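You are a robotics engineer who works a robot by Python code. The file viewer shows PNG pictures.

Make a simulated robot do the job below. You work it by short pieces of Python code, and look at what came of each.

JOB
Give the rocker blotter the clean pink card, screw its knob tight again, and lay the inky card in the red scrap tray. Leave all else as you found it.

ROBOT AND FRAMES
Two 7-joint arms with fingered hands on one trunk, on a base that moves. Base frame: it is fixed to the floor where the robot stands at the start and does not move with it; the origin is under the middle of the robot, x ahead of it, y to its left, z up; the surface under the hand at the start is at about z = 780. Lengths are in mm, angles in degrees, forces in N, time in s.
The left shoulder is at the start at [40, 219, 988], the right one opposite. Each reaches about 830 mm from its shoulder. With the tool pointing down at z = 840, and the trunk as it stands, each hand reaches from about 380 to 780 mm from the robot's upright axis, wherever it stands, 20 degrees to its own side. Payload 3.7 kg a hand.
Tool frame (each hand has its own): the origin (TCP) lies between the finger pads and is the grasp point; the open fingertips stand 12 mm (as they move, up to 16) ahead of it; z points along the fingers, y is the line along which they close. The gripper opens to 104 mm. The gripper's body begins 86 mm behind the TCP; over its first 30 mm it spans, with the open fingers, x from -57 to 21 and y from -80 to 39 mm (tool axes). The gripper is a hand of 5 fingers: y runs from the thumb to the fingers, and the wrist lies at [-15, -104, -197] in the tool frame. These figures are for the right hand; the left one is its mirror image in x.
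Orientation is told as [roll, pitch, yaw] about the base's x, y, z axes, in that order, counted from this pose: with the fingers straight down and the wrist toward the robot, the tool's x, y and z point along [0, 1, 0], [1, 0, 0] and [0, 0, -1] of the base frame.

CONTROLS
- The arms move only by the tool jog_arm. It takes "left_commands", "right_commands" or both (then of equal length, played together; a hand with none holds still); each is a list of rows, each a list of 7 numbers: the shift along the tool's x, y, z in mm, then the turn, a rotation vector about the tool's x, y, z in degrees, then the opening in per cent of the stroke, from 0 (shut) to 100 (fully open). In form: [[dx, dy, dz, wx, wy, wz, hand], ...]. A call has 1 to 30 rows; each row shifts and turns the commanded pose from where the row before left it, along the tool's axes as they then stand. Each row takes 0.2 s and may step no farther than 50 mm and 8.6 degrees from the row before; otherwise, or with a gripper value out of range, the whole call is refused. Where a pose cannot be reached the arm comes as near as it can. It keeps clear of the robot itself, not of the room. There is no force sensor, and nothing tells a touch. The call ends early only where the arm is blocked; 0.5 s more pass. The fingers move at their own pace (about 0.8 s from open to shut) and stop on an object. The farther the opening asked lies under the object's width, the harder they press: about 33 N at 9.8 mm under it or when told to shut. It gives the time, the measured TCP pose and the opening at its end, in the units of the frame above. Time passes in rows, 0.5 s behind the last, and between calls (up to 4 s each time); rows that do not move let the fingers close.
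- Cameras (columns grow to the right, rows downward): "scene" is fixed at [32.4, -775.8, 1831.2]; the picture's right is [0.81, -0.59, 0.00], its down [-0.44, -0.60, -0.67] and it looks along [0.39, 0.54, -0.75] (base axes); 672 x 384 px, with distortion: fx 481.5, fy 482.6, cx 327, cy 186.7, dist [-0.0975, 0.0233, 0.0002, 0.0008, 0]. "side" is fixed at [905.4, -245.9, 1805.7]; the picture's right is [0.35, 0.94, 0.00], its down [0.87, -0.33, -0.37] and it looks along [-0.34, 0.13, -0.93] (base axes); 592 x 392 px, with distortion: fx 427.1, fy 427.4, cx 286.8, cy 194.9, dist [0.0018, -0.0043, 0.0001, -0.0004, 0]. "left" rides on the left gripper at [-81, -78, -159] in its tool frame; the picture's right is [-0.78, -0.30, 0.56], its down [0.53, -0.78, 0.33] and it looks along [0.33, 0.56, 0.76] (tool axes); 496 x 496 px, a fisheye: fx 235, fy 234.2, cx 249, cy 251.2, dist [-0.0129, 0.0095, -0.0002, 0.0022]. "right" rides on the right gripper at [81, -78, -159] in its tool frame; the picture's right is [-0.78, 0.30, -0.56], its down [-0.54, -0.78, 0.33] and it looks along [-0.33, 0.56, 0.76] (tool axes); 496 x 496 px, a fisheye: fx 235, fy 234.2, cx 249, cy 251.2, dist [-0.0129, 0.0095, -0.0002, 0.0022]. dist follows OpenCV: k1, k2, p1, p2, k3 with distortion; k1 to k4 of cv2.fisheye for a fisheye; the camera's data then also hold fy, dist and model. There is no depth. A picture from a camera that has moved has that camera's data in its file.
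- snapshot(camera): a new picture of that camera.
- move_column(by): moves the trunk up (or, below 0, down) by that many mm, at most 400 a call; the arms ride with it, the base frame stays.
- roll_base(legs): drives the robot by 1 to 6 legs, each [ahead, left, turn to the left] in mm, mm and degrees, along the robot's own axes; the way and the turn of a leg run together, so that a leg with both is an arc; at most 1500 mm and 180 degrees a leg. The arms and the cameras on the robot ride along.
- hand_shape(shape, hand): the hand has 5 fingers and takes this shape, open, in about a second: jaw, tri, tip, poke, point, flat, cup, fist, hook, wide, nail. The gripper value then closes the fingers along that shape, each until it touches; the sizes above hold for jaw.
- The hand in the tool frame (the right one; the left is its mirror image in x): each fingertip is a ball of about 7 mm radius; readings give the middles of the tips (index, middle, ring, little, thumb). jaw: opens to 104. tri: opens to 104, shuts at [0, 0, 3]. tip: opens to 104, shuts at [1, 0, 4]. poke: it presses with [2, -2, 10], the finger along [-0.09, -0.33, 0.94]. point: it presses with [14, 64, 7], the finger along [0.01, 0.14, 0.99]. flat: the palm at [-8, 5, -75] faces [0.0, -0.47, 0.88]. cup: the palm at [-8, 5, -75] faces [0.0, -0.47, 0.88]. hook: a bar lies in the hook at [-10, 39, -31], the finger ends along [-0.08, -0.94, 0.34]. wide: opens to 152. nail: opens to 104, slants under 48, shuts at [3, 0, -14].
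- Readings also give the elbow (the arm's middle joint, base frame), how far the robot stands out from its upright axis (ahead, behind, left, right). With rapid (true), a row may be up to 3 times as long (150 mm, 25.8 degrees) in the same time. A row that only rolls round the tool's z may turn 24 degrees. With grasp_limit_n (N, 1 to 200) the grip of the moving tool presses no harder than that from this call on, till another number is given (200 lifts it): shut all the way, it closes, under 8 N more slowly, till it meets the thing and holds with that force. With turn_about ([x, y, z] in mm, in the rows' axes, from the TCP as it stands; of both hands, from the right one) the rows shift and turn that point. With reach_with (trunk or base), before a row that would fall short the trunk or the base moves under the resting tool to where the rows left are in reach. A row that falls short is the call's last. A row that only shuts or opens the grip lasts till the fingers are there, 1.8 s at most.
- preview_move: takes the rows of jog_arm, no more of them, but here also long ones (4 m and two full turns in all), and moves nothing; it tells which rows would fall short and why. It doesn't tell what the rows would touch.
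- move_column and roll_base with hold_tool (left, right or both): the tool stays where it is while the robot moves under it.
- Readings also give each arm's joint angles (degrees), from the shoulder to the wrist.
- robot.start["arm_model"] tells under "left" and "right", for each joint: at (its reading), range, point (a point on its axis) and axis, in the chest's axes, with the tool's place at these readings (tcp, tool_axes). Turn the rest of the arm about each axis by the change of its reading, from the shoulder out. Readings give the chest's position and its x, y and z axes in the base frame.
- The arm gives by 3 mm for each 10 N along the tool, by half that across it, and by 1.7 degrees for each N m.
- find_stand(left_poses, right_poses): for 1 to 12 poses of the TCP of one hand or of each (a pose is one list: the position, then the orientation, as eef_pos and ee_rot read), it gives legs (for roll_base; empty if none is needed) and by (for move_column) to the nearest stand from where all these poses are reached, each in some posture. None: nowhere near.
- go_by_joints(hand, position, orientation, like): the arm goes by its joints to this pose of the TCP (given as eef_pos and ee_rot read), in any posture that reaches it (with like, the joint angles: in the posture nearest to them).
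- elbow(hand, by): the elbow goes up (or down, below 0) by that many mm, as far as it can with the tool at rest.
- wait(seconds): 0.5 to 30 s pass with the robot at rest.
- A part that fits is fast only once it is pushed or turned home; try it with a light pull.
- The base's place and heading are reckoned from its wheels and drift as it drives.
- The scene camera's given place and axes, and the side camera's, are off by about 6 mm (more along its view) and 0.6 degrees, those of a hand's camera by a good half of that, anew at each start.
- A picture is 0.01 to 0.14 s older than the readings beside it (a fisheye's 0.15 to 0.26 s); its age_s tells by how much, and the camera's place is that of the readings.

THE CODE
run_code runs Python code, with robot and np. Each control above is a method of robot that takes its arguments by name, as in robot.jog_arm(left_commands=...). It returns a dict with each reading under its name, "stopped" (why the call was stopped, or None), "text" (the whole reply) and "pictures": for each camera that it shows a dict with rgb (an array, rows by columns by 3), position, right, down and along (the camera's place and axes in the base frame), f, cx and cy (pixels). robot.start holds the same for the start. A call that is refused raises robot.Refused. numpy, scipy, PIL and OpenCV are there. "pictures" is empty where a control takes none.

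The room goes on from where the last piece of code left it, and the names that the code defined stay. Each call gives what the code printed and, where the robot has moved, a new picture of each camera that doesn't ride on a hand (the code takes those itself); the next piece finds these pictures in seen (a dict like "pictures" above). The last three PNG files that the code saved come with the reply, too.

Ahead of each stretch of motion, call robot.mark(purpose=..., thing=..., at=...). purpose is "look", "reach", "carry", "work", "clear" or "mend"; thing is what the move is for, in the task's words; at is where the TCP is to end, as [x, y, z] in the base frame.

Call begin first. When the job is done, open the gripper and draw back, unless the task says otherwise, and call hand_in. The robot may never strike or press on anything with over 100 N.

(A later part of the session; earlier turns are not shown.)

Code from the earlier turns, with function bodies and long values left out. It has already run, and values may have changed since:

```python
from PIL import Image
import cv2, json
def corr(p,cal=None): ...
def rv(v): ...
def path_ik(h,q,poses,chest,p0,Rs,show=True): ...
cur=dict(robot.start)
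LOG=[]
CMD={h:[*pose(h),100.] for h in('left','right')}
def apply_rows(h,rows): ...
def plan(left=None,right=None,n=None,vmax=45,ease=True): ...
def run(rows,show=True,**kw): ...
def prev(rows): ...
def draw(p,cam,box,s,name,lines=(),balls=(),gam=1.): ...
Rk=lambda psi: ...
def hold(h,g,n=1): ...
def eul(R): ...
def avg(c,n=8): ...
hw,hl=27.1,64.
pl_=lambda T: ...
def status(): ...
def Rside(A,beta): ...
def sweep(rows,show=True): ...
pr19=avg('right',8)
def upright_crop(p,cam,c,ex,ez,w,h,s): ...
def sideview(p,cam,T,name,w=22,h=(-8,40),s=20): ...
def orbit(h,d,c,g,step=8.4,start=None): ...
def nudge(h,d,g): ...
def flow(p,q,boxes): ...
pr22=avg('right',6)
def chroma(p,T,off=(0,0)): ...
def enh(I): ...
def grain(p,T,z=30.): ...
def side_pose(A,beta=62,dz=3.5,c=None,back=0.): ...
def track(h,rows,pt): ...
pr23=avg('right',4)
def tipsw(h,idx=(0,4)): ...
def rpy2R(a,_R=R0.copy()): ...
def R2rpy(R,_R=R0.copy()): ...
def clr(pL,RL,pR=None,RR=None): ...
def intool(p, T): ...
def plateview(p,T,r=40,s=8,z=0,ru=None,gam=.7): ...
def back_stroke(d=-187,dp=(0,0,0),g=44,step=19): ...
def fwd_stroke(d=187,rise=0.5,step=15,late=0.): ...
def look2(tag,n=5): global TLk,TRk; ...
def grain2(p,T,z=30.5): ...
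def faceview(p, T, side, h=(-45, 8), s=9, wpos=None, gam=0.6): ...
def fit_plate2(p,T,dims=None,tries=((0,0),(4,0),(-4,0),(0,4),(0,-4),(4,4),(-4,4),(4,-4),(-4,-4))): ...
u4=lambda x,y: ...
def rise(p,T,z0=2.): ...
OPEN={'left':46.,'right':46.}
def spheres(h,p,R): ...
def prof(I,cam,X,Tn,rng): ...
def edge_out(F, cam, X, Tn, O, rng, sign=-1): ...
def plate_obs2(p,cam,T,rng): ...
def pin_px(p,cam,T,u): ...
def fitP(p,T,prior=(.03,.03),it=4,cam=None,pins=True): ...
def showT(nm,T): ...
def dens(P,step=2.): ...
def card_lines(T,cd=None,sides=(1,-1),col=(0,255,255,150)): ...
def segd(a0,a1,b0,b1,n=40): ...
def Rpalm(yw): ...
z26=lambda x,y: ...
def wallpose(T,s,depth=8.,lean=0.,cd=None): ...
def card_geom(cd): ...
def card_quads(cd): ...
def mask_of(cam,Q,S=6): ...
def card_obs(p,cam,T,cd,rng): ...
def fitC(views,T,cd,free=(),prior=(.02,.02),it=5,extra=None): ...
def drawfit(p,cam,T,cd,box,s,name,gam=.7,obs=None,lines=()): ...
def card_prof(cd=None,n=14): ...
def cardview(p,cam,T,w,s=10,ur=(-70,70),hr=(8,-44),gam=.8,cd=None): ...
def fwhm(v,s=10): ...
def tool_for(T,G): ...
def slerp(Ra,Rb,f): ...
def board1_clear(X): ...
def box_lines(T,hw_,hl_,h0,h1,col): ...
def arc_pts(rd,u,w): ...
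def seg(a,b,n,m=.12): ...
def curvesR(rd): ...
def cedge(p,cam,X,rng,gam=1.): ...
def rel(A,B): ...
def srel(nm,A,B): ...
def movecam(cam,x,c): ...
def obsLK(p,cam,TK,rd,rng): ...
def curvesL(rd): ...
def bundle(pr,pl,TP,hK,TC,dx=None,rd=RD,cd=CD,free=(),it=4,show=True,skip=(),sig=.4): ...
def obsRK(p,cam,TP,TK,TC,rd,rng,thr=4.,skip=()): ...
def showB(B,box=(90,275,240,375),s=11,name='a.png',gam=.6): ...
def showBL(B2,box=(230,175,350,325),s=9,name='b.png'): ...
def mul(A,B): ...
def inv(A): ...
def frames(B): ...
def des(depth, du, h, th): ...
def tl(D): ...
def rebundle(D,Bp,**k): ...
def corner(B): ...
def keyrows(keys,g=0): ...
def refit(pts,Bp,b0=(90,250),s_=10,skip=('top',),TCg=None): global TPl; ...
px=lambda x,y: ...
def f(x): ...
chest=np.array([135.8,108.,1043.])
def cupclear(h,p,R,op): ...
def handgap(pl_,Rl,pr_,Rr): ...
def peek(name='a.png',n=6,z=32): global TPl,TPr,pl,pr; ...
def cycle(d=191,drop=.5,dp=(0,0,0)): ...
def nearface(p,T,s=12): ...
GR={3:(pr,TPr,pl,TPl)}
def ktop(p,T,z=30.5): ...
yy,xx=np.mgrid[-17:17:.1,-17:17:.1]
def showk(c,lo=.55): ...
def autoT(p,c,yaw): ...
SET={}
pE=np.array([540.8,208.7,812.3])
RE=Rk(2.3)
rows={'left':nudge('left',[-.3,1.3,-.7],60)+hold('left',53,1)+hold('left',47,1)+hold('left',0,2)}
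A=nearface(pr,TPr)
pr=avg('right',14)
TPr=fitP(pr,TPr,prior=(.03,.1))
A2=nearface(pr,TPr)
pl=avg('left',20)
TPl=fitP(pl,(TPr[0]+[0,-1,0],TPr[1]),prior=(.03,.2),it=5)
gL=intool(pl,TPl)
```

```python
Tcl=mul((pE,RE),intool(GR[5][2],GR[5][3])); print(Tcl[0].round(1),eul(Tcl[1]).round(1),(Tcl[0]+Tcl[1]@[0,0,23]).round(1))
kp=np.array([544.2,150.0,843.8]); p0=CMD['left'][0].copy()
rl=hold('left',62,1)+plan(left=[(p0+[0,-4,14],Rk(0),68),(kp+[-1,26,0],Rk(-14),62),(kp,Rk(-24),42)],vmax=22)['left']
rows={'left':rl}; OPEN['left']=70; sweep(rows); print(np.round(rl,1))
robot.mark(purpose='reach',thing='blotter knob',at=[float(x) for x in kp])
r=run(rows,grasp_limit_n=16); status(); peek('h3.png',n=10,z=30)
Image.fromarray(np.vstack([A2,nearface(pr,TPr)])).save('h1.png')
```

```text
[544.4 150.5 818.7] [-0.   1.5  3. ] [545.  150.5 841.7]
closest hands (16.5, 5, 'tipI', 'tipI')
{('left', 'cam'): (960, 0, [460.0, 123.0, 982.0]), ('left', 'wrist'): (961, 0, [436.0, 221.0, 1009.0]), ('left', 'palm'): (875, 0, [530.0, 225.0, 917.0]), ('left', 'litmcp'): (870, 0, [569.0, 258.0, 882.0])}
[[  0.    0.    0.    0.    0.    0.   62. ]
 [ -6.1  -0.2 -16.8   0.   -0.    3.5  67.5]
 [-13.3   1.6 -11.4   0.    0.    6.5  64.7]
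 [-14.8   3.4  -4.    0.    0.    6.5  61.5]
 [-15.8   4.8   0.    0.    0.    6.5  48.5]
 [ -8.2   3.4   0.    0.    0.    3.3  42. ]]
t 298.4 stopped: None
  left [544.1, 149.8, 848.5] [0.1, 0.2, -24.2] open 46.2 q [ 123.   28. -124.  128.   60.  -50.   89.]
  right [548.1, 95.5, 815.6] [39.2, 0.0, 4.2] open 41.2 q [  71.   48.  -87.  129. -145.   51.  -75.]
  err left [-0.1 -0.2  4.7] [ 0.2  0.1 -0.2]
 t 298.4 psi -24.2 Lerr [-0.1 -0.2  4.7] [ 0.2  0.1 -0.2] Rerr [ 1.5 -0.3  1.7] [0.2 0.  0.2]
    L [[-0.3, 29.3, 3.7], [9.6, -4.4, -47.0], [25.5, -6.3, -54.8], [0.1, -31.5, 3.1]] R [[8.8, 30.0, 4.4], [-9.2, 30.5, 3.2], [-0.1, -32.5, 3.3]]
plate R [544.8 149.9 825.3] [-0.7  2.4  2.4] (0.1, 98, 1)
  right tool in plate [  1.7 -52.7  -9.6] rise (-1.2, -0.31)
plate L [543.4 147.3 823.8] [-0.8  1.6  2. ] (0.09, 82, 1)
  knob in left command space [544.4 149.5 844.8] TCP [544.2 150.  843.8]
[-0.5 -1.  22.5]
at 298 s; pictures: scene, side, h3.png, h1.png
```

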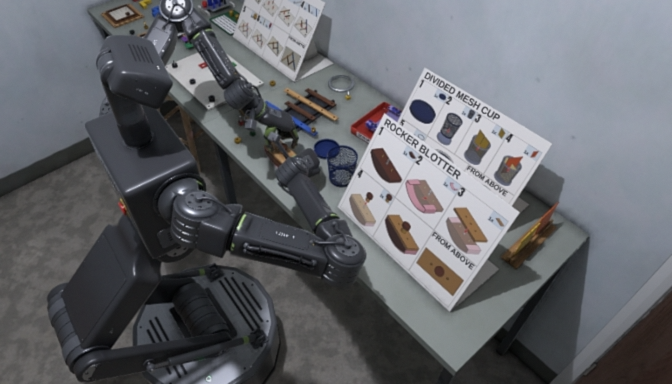

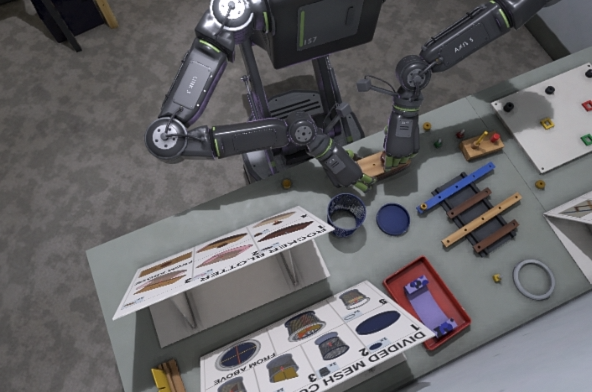

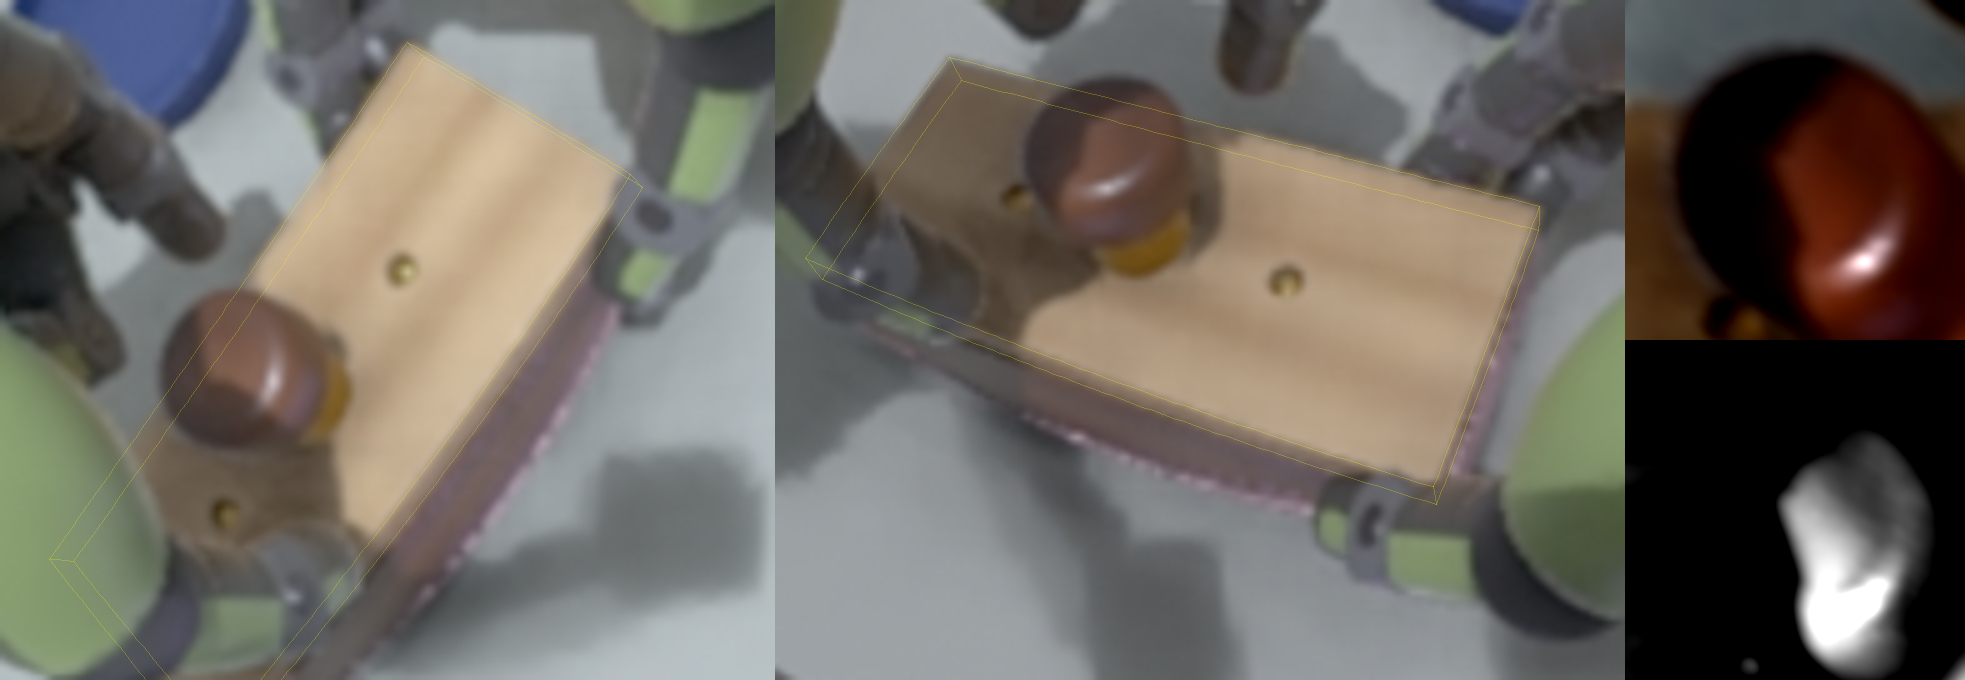

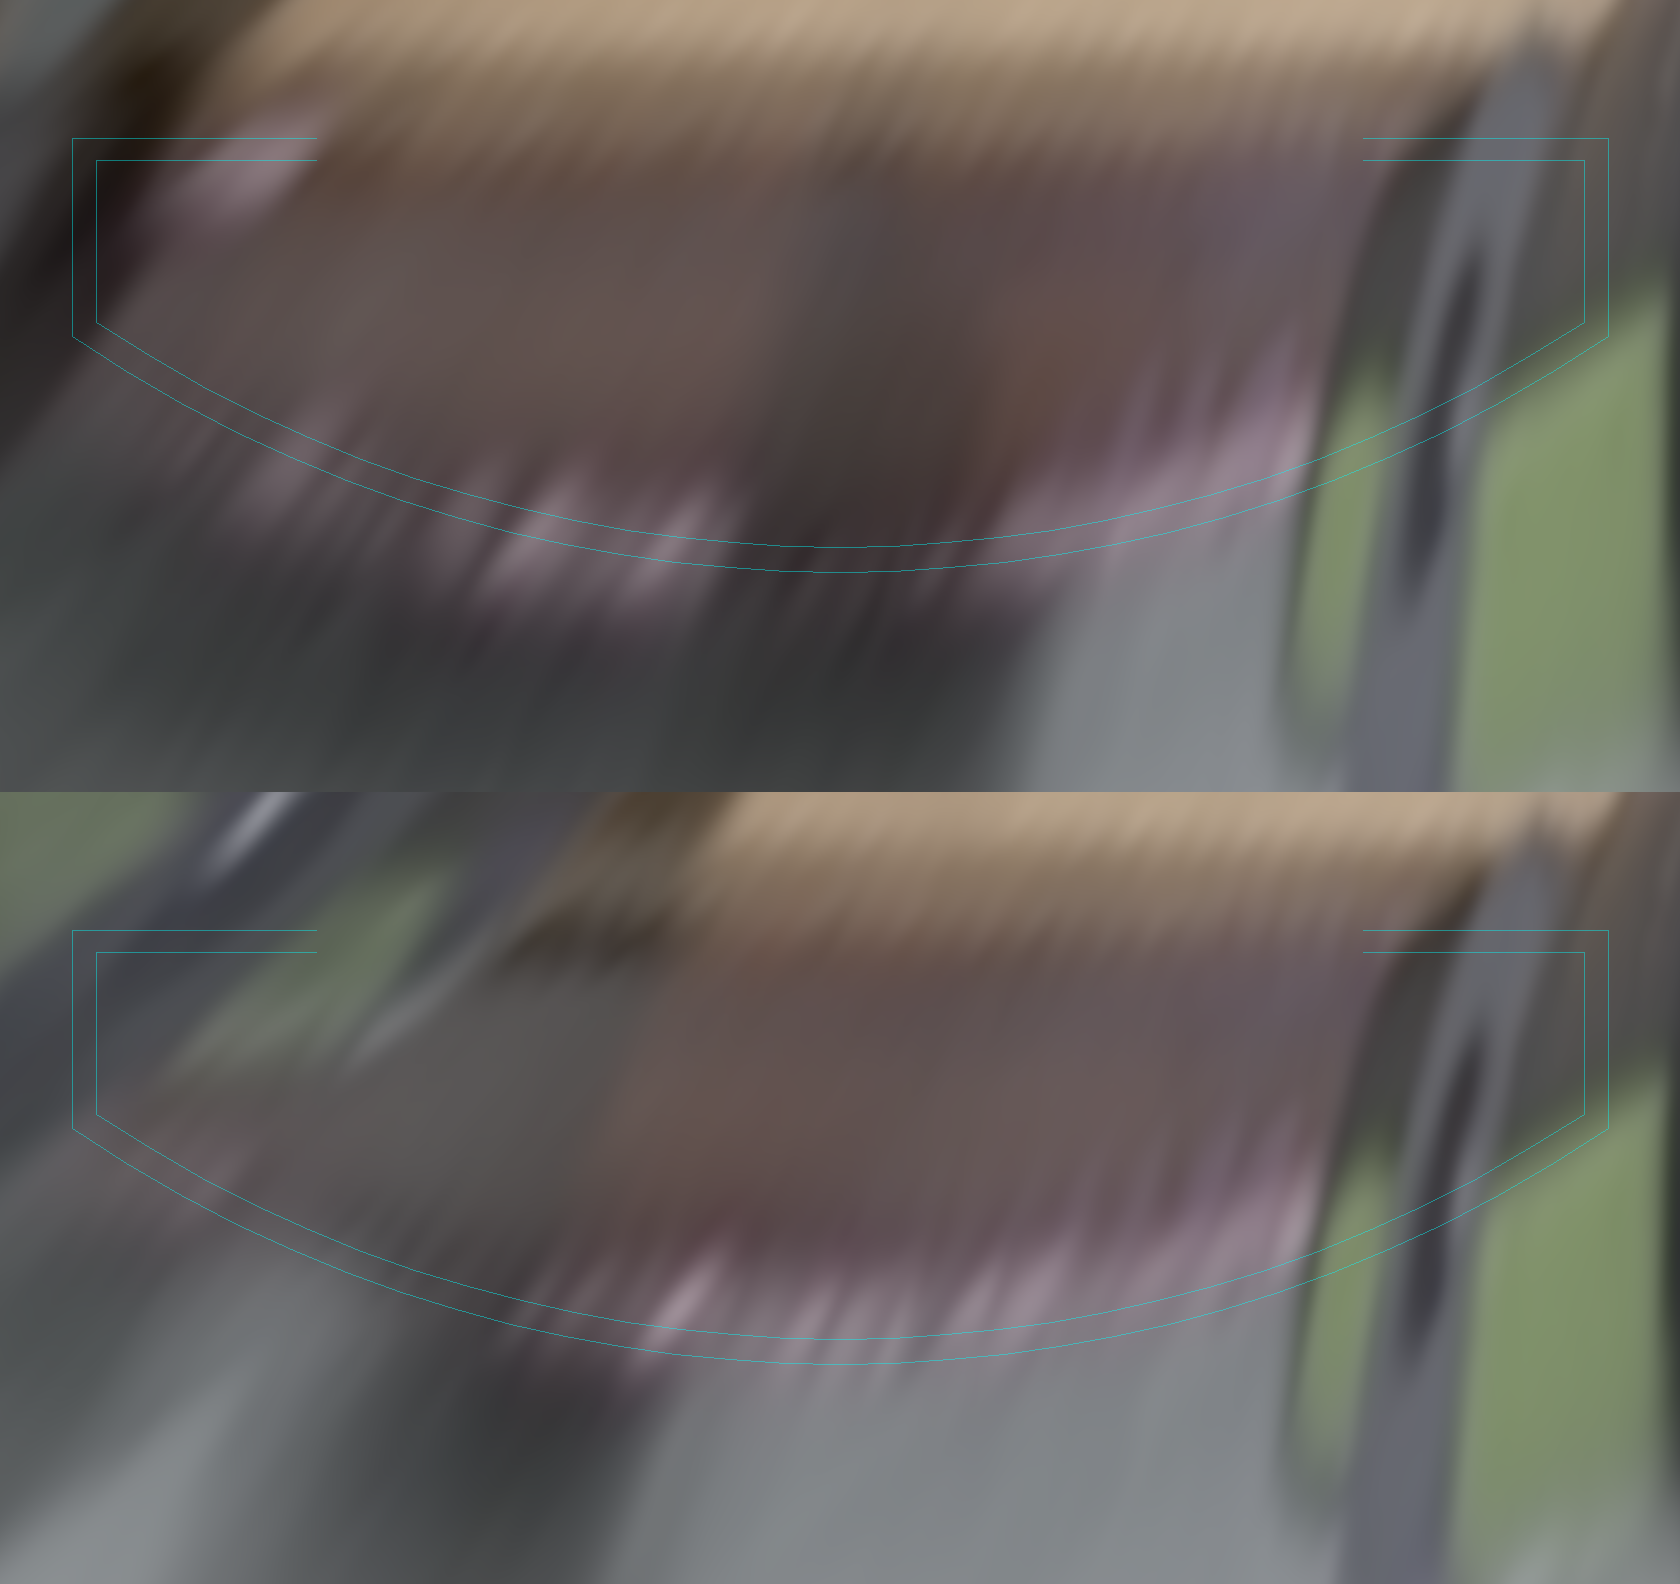

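```python
robot.mark(purpose='work',thing='blotter knob',at=[float(x) for x in kp])
r=run({'left':nudge('left',[.2,-.2,.4],33)+fwd_stroke(-72,rise=-.1,step=14)},grasp_limit_n=16); status()
pr=avg('right',10); pl=avg('left',10)
TPr=fitP(pr,TPr,prior=(.05,.2)); showT('R',TPr); TPl=fitP(pl,(TPr[0]+[0,-1,0],TPr[1]),prior=(.03,.2),it=5); showT('L',TPl)
Tcl=mul(tuple(CMD['left'][:2]),intool(pl,TPl)); print('knob in command space',(Tcl[0]+Tcl[1]@[0,0,22.6]).round(1),CMD['left'][0].round(1))
Image.fromarray(nearface(pr,TPr)).save('h1.png')
Image.fromarray(np.hstack([np.array(draw(p,corr(p),np.array(bx),6,None,lines=box_lines(T_,hw,hl,0,-7.4,(255,255,0,60)),gam=.6)) for p,bx,T_ in[(pl,(195,224,360,370),TPl),(pr,(115,214,285,360),TPr)]])).save('h3.png')
```

```text
t 301.6 stopped: None
  left [545.8, 149.0, 848.6] [0.0, -0.3, -96.5] open 20.2 q [ 102.   38. -105.  105.  122.  -50.  -42.]
  right [547.8, 96.0, 815.5] [38.9, -0.2, 4.2] open 41.0 q [  71.   48.  -87.  130. -145.   51.  -75.]
  err left [ 1.4 -0.8  4.5] [-0.3  0.  -0.5]
 t 301.6 psi -96.5 Lerr [ 1.4 -0.8  4.5] [-0.3  0.  -0.5] Rerr [1.2 0.2 1.6] [-0.1 -0.2  0.2]
    L [[-0.1, 16.1, 3.7], [9.2, -3.4, -58.0], [24.6, -5.1, -65.4], [-2.0, -18.4, 2.9]] R [[8.8, 30.0, 4.4], [-7.9, 30.5, 2.8], [1.7, -32.1, 2.8]]
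R [544.8 151.  824.9] [-0.3  2.3  2. ] (0.1, 104, 0)
L [544.4 148.6 824.4] [-0.6  2.  -1.1] (0.1, 105, 0)
knob in command space [544.3 150.1 843.2] [544.4 149.8 844.1]
at 302 s; pictures: scene, side, h1.png
```

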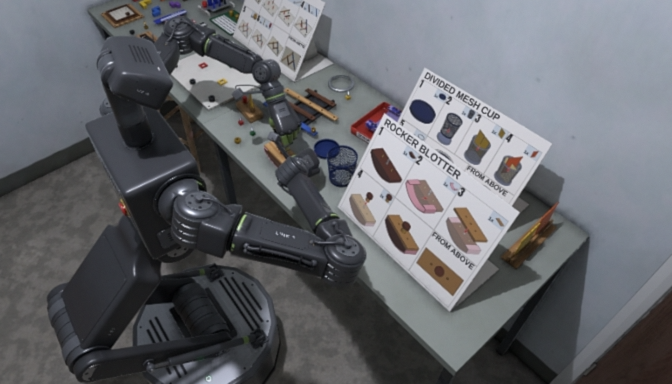

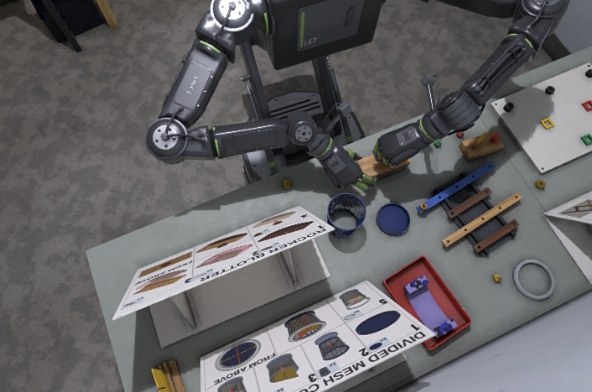

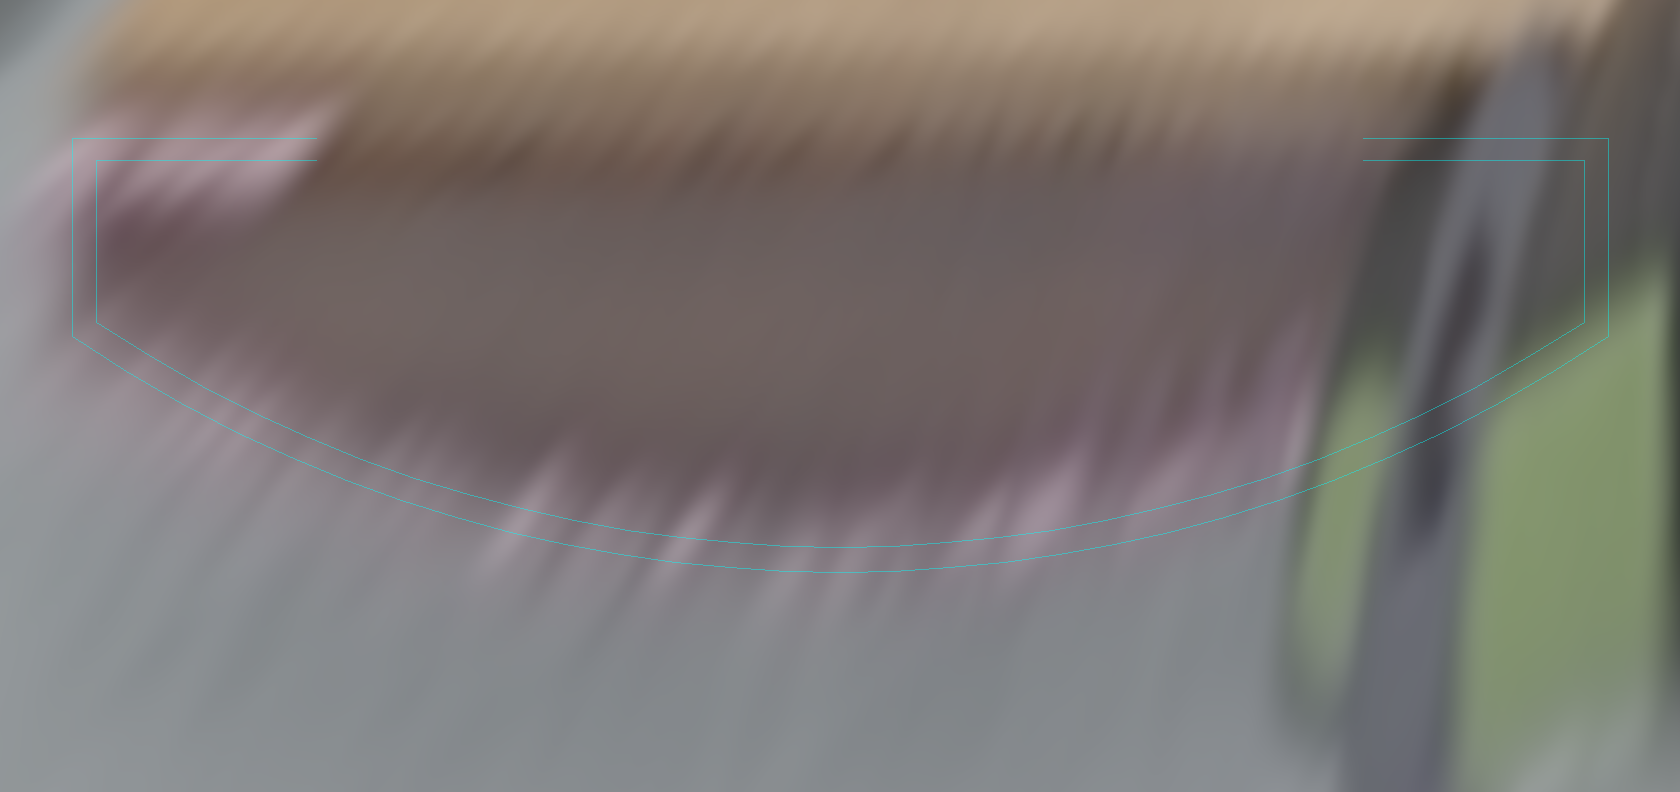

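```python
kn=np.array([544.4,150.0,842.8])
pT,RT=side_pose(174,50)
rl=hold('left',44,1)+plan(left=[(pT,RT,40)])['left']; rows={'left':rl}
OPEN['left']=46; sweep(rows); 
sav=[CMD['left'][0].copy(),CMD['left'][1].copy(),CMD['left'][2]]; apply_rows('left',rl); ro=orbit('left',-104,kn,40); CMD['left'][:]=sav
prev({'left':rl+ro}); sweep({'left':rl+ro})
q=path_ik('left',cur['left_joint angles'],[(f'A{A}',*side_pose(A,50)) for A in(174,150,130,100,70)],chest,*CMD['left'][:2])
st=[sav[0].copy(),sav[1].copy()]; out=[]
for v in rl+ro:
    st[0]=st[0]+st[1]@np.array(v[:3]); st[1]=st[1]@rv(v[3:6]); S=spheres('left',*st); out.append(min((round(float(np.hypot(np.hypot(*(c[:2]-[578,397]))-5,max(c[2]-878,0))-r)),k) for k,(c,r) in S.items()))
print(out)
```

```text
closest hands (17.3, 7, 'idxpip', 'thumbip')
{('left', 'cam'): (868, 7, [367.0, 253.0, 890.0]), ('left', 'wrist'): (935, 7, [412.0, 268.0, 983.0]), ('left', 'palm'): (882, 7, [472.0, 168.0, 924.0]), ('left', 'litmcp'): (902, 0, [588.0, 115.0, 914.0])}
21 rows: every row is in reach
left fingertips at the last pose, as now bent (base frame): [[529.0, 156.0, 847.0], [562.0, 188.0, 894.0], [563.0, 183.0, 910.0], [562.0, 180.0, 924.0], [564.0, 146.0, 846.0]]
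closest hands (17.3, 7, 'idxpip', 'thumbip')
{('left', 'cam'): (868, 7, [367.0, 253.0, 890.0]), ('left', 'wrist'): (935, 7, [412.0, 268.0, 983.0]), ('left', 'palm'): (882, 7, [472.0, 168.0, 924.0]), ('left', 'litmcp'): (902, 0, [588.0, 115.0, 914.0])}
A174       [  90.   50. -105.  139.   24.  -42.    6.] err 0.0 0.0 worst 0.0 elb [ 394.  557. 1038.] wr [412. 269. 983.]
A150       [ 117.   46. -136.  128.   53.    1.  -26.] err 0.0 0.0 worst 0.0 elb [ 384.  547. 1136.] wr [472. 312. 983.]
A130       [ 123.   38. -146.  115.   21.   30.   -2.] err 0.1 0.0 worst 0.1 elb [ 400.  512. 1170.] wr [532. 328. 983.]
A100       [ 109.   34. -131.   92.   -6.   65.    7.] err 0.0 0.0 worst 0.1 elb [ 436.  490. 1121.] wr [622. 310. 983.]
A70        [  98.   21. -118.   68.  -19.   97.   -2.] err 0.0 0.0 worst 0.0 elb [ 475.  424. 1077.] wr [692. 250. 983.]
[(167, 'wrist'), (168, 'wrist'), (169, 'wrist'), (171, 'wrist'), (174, 'wrist'), (177, 'wrist'), (180, 'wrist'), (182, 'wrist'), (161, 'wrist'), (140, 'wrist'), (120, 'wrist'), (103, 'wrist'), (89, 'wrist'), (62, 'cam'), (38, 'cam'), (21, 'cam'), (22, 'cam'), (40, 'cam'), (66, 'cam'), (93, 'cam'), (122, 'cam')]
at 302 s; pictures: scene, side
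```

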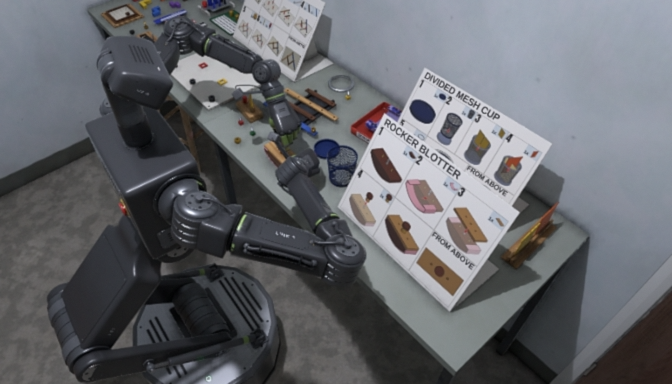

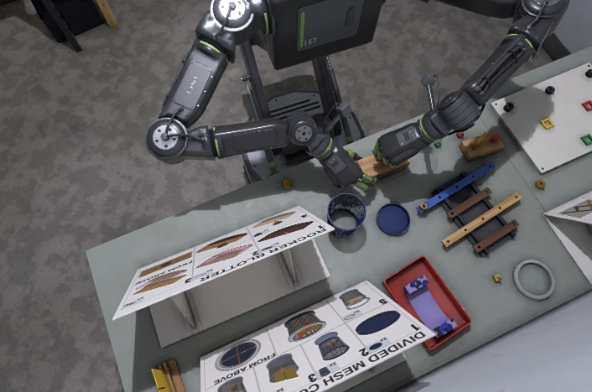

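```python
robot.mark(purpose='reach',thing='blotter knob',at=[float(x) for x in pT])
r=run({'left':rl}); status()
def peek2(name,n=12,z=29.,boxL=(185,215,365,375)):
    global pr,pl,TPr,TPl
    pr=avg('right',n); pl=avg('left',n)
    TPr=fitP(pr,TPr,prior=(.05,.2)); showT('plate R',TPr); TPl=fitP(pl,(TPr[0]+[0,-1,0],TPr[1]),prior=(.05,.3),it=5); showT('plate L',TPl)
    print('tips by right cam',[rel(TPr,(v,np.eye(3)))[0].round(1) for v in tipsw('left')]); gL=intool(pl,TPl)
    print('tips by left cam',[rel(gL,(np.array(cur['left_fingertips'][i],float),np.eye(3)))[0].round(1) for i in(0,4)])
    I,c=ktop(pr,TPr,z=z); k=np.vstack([np.clip((I-25)*2.4,0,255),showk(c,.45)]).astype(np.uint8)
    a=np.array(draw(pl,corr(pl),np.array(boxL),4,None,lines=box_lines(TPl,hw,hl,0,-7.4,(255,255,0,60)),gam=.6)); a=np.vstack([a,np.zeros((680-a.shape[0],a.shape[1],3),np.uint8)])
    b=np.array(draw(pr,corr(pr),np.array([115,224,285,360]),5,None,lines=box_lines(TPr,hw,hl,0,-7.4,(255,255,0,60)),gam=.6))
    Image.fromarray(np.hstack([a,b,k])).save(name)
peek2('k1.png')
```

```text
t 304.5 stopped: None
  left [542.4, 151.0, 851.6] [49.8, -0.4, -96.3] open 41.0 q [  93.   50. -107.  139.   24.  -41.    8.]
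  right [548.2, 95.9, 815.7] [38.9, -0.2, 4.1] open 40.9 q [  71.   48.  -87.  129. -145.   51.  -75.]
  err left [0.7 0.7 6.6] [-0.4  0.2 -0.3]
 t 304.5 psi -96.3 Lerr [0.7 0.7 6.6] [-0.4  0.2 -0.3] Rerr [1.6 0.1 1.8] [-0.1 -0.2  0.1]
    L [[-0.1, 27.0, 4.7], [8.0, -4.2, -47.2], [25.3, -6.9, -56.4], [0.3, -29.1, 2.7]] R [[8.8, 30.0, 4.4], [-8.6, 29.7, 3.5], [1.7, -32.1, 2.8]]
plate R [545.  150.3 825.1] [-0.4  2.7  2.3] (0.1, 55, 0)
plate L [541.8 148.4 825.5] [-0.2  1.6  2.5] (0.11, 113, 1)
tips by right cam [array([ -4.2, -26.6,  23.2]), array([ 2.9, 29. , 25.1])]
tips by left cam [array([ -2. , -26.5,  20.9]), array([ 5.4, 29.1, 22.3])]
at 305 s; pictures: scene, side, k1.png
```

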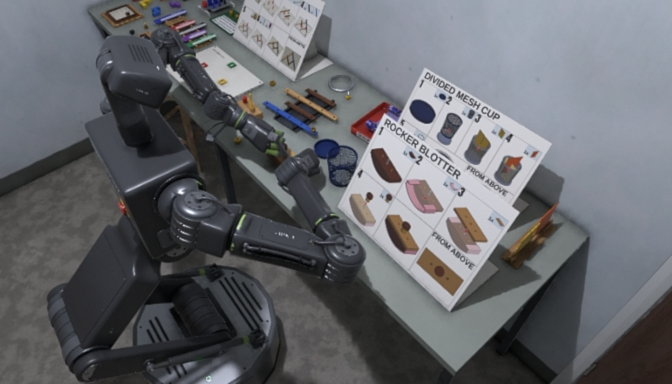

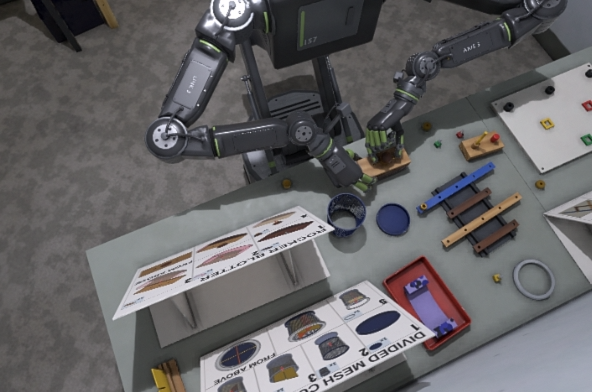

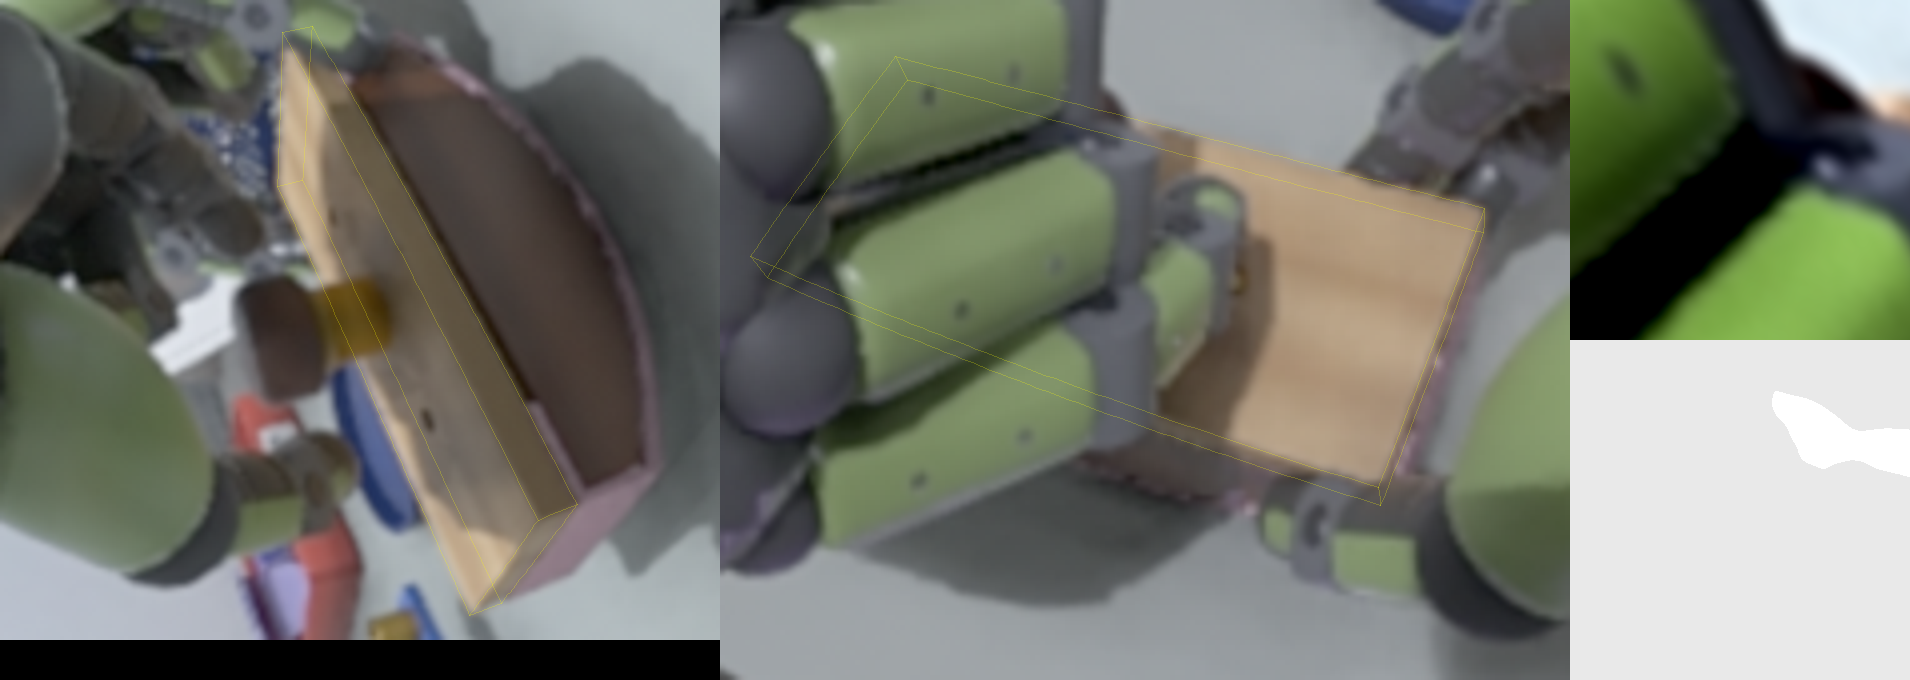

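```python
d=np.array([-.4,-.9,-.7]); kn=kn+d
r0=nudge('left',d,32)+hold('left',0,1)
ro=orbit('left',-56,kn,0,step=7,start=(CMD['left'][0]+d,CMD['left'][1]))
robot.mark(purpose='work',thing='blotter knob',at=[float(x) for x in side_pose(118,50)[0]])
r=run({'left':r0+ro},grasp_limit_n=28); status(); peek2('k2.png'); GR[6]=(pr,TPr,pl,TPl)
```

```text
t 307.6 stopped: None
  left [544.1, 153.3, 851.0] [50.0, -0.1, -152.3] open 20.2 q [ 121.   35. -144.  106.   12.   45.    2.]
  right [548.6, 94.4, 814.8] [39.0, -0.1, 4.0] open 41.0 q [  71.   48.  -87.  130. -145.   51.  -75.]
  err left [1.4 1.8 6.7] [-0.   0.1 -0.3]
 t 307.6 psi -152.3 Lerr [1.4 1.8 6.7] [-0.   0.1 -0.3] Rerr [ 2.  -1.4  0.9] [ 0.  -0.1  0. ]
    L [[-0.4, 16.4, 2.8], [8.5, -1.4, -59.2], [24.5, -5.3, -65.2], [-3.8, -16.2, 1.8]] R [[8.8, 30.0, 4.4], [-8.6, 29.7, 3.5], [0.0, -31.4, 2.8]]
plate R [545.1 147.8 823.5] [-0.6  2.4  1.2] (0.1, 79, 1)
plate L [545.3 171.3 827.9] [-1.1  8.6  0.4] (0.1, 108, 0)
tips by right cam [array([-15.7,  -3.8,  24.7]), array([12.2, 13.4, 24. ])]
tips by left cam [array([-19.3, -28.2,  16.9]), array([  8.2, -10.7,  19.4])]
at 308 s; pictures: scene, side, k2.png
```

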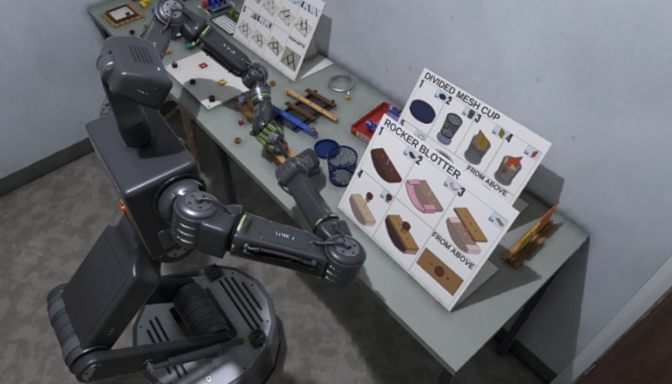

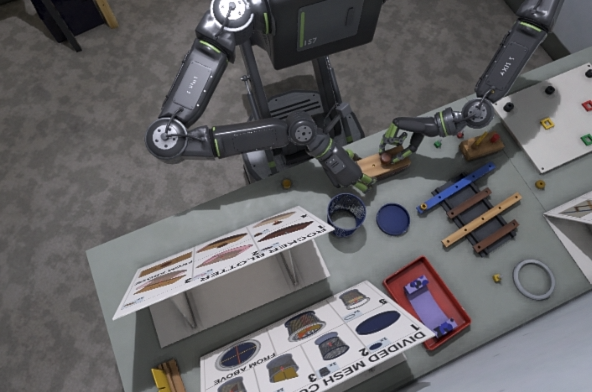

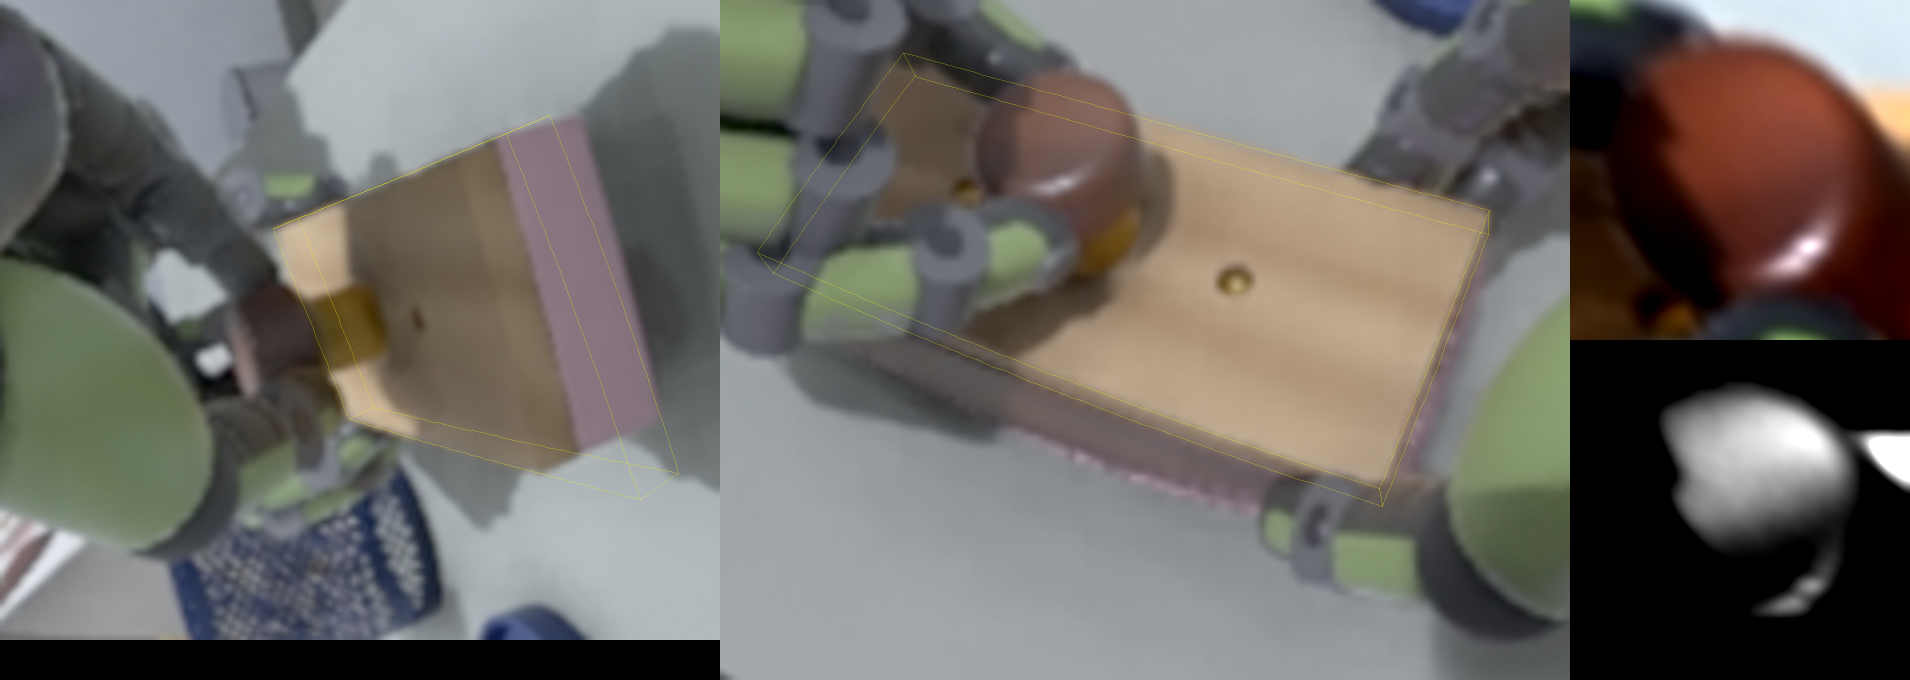

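```python
last=None
for c in LOG:
    if c['time_s']!=last and c['time_s'] in(77.3,78.8,80.1,81.3,100.3,101.6,103.6,114.2,307.6): last=c['time_s']; print(last,c['left_opening'],c['left_fingertips'][0],c['left_fingertips'][4],c['left_ee_rot'],c['right_ee_rot'])
def grainang(p,T,z=28.5,rad=8.5):
    I,c=ktop(p,T,z=z); r2=xx**2+yy**2; hi=np.percentile(c[r2<rad**2],90)
    m=(r2<rad**2)&(c>.33*hi)&(I[...,2]<np.median(I[...,2][(r2<rad**2)&(c>.5*hi)])*1.25); m=cv2.erode(m.astype(np.uint8),np.ones((15,15),np.uint8)).astype(bool)
    lc=np.log(c[m][::5]); X,Y=xx[m][::5],yy[m][::5]; best=[]
    for a_ in np.arange(0,180,1.):
        s=(-X*np.sin(np.radians(a_))-Y*np.cos(np.radians(a_)))/10; A=np.c_[np.vander(s,6),X,Y]; co=np.linalg.lstsq(A,lc,rcond=None)[0]; best.append((np.std(A@co-lc),a_))
    v=showk(c,.4); v[~m]*=[1,.6,.6]
    return min(best)[1],round(min(best)[0]/max(best)[0],2),v.astype(np.uint8)
pr=avg('right',30); GR[6]=(pr,TPr,pl,TPl); ims=[]
T23=autoT(pr23,(543,151),7); T22=autoT(pr22,(543,151),7); T19=autoT(pr19,(543,151),7)
for nm,(p_,T) in[('t75',(pr19,T19)),('t88',(pr22,T22)),('t98',(pr23,T23)),('loose',SET['looseR']),('5',GR[5][:2]),('now',(pr,TPr))]:
    a=grainang(p_,T); print(nm,T[0].round(1),eul(T[1]).round(1),a[:2]); I,c=ktop(p_,T,z=28.5); ims.append(np.vstack([np.clip((I-25)*2.4,0,255).astype(np.uint8),a[2]]))
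Image.fromarray(np.hstack(ims)).save('k3.png')
```

```text
77.3 19.1 [-10.2, 16.9, 4.1] [-1.2, -17.5, 2.2] [62.3, -0.1, -149.8] [42.0, 0.1, 7.1]
78.8 14.5 [-11.7, 16.0, 3.3] [0.8, -17.6, 1.1] [62.4, -0.2, -134.4] [41.9, 0.3, 7.4]
80.1 16.3 [-0.7, 16.7, 3.6] [-0.7, -17.4, 1.5] [62.8, -0.3, -118.2] [41.9, 0.2, 7.4]
81.3 15.2 [-4.3, 16.8, 4.5] [-1.1, -16.4, 1.7] [62.7, -0.4, -98.1] [41.9, 0.1, 7.5]
100.3 20.4 [-0.2, 17.7, 4.0] [-0.1, -16.2, 1.4] [50.4, 0.2, 160.2] [42.1, 0.2, 7.1]
101.6 20.6 [-0.5, 17.9, 3.6] [1.9, -17.9, 3.7] [50.1, 0.1, -166.1] [42.0, 0.1, 7.1]
103.6 20.7 [-0.5, 17.9, 3.6] [0.4, -16.6, 1.5] [49.9, -0.4, -98.3] [42.0, 0.1, 7.1]
114.2 18.8 [-0.5, 14.9, 3.8] [-0.1, -19.1, 3.3] [-0.2, -0.4, -28.1] [42.1, 0.1, 7.2]
307.6 20.2 [-0.4, 16.4, 2.8] [-3.8, -16.2, 1.8] [50.0, -0.1, -152.3] [39.0, -0.1, 4.0]
t75 [543.7 151.2 823.6] [-0.3  1.1  5.2] (np.float64(0.0), np.float64(0.24))
t88 [543.8 153.8 823.8] [-0.9 -0.4  6.5] (np.float64(35.0), np.float64(0.29))
t98 [544.  153.5 824. ] [-1.5  0.6  6. ] (np.float64(37.0), np.float64(0.36))
loose [542.3 150.9 823.5] [-0.1  0.   4. ] (np.float64(179.0), np.float64(0.65))
5 [543.9 149.9 824.3] [-0.4  2.2  2.1] (np.float64(121.0), np.float64(0.17))
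now [545.1 147.8 823.5] [-0.6  2.4  1.2] (np.float64(50.0), np.float64(0.6))
at 308 s; pictures: none, as the robot has not moved
```

View /workdir/runs/start0/k3.png

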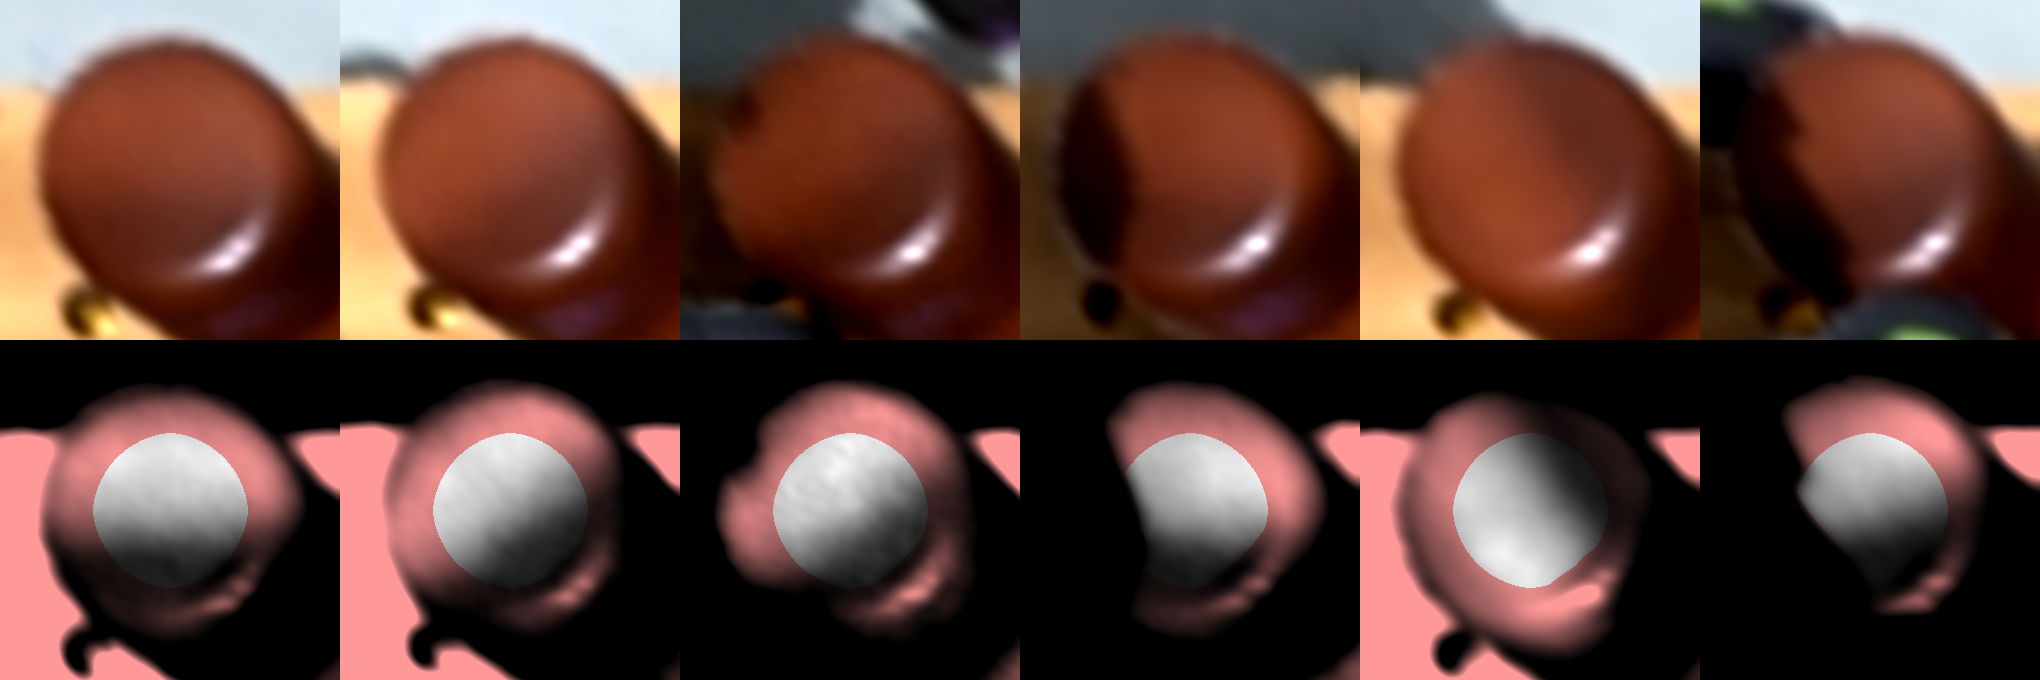

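```python
from scipy.ndimage import gaussian_filter
def gdir(p,T,z=28.5):
    I,c=ktop(p,T,z=z); g=gaussian_filter(c,6); gy,gx=np.gradient(g); r2=xx**2+yy**2; hi=np.percentile(c[r2<64],90)
    lit=cv2.erode((c>.36*hi).astype(np.uint8),np.ones((35,35),np.uint8)).astype(bool); m=(r2<6.**2)&lit; w=np.hypot(gx,gy)*m
    return round(float(np.degrees(np.arctan2(-(gx*w).sum(),-(gy*w).sum()))),1),int(m.sum())
for nm,(p_,T) in[('t75',(pr19,T19)),('t88',(pr22,T22)),('t98',(pr23,T23)),('loose',SET['looseR']),('5',GR[5][:2]),('now',(pr,TPr))]: print(nm,gdir(p_,T))
r=run({'left':orbit('left',-25,kn,0,step=6.3)}); status(); peek2('k2.png',n=20); GR[7]=(pr,TPr,pl,TPl); print('grain',gdir(pr,TPr))
```

```text
t75 (-0.3, 11279)
t88 (34.5, 11279)
t98 (31.7, 11279)
loose (-16.8, 9933)
5 (125.8, 11279)
now (7.1, 9328)
t 309.0 stopped: None
  left [545.2, 155.7, 850.7] [49.8, -0.2, -177.5] open 6.8 q [ 108.   32. -129.   87.   -8.   74.    5.]
  right [548.7, 92.0, 812.1] [38.6, 0.4, 3.9] open 41.5 q [  71.   48.  -87.  130. -145.   51.  -76.]
  err left [1.3 3.9 6.4] [ 0.2  0.2 -0.5]
 t 309.0 psi -177.5 Lerr [1.3 3.9 6.4] [ 0.2  0.2 -0.5] Rerr [ 2.1 -3.8 -1.8] [-0.4  0.4 -0.1]
    L [[-2.2, 6.6, 2.3], [8.3, -4.4, -46.6], [25.4, -6.4, -56.1], [-0.1, -9.1, 3.4]] R [[7.3, 29.5, 3.7], [-10.5, 30.5, 3.6], [-4.1, -32.5, 3.0]]
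plate R [543.9 138.4 825.2] [8.7 2.1 4.3] (0.08, 97, 1)
plate L [543.6 134.7 825.9] [8.9 1.8 4. ] (0.1, 86, 0)
tips by right cam [array([-4.8, 20.2, 19.3]), array([10.8, 17.8, 21.1])]
tips by left cam [array([-5.5, 22.9, 16.1]), array([10.1, 20.5, 17.8])]
grain (14.8, 11279)
at 309 s; pictures: scene, side, k2.png
```

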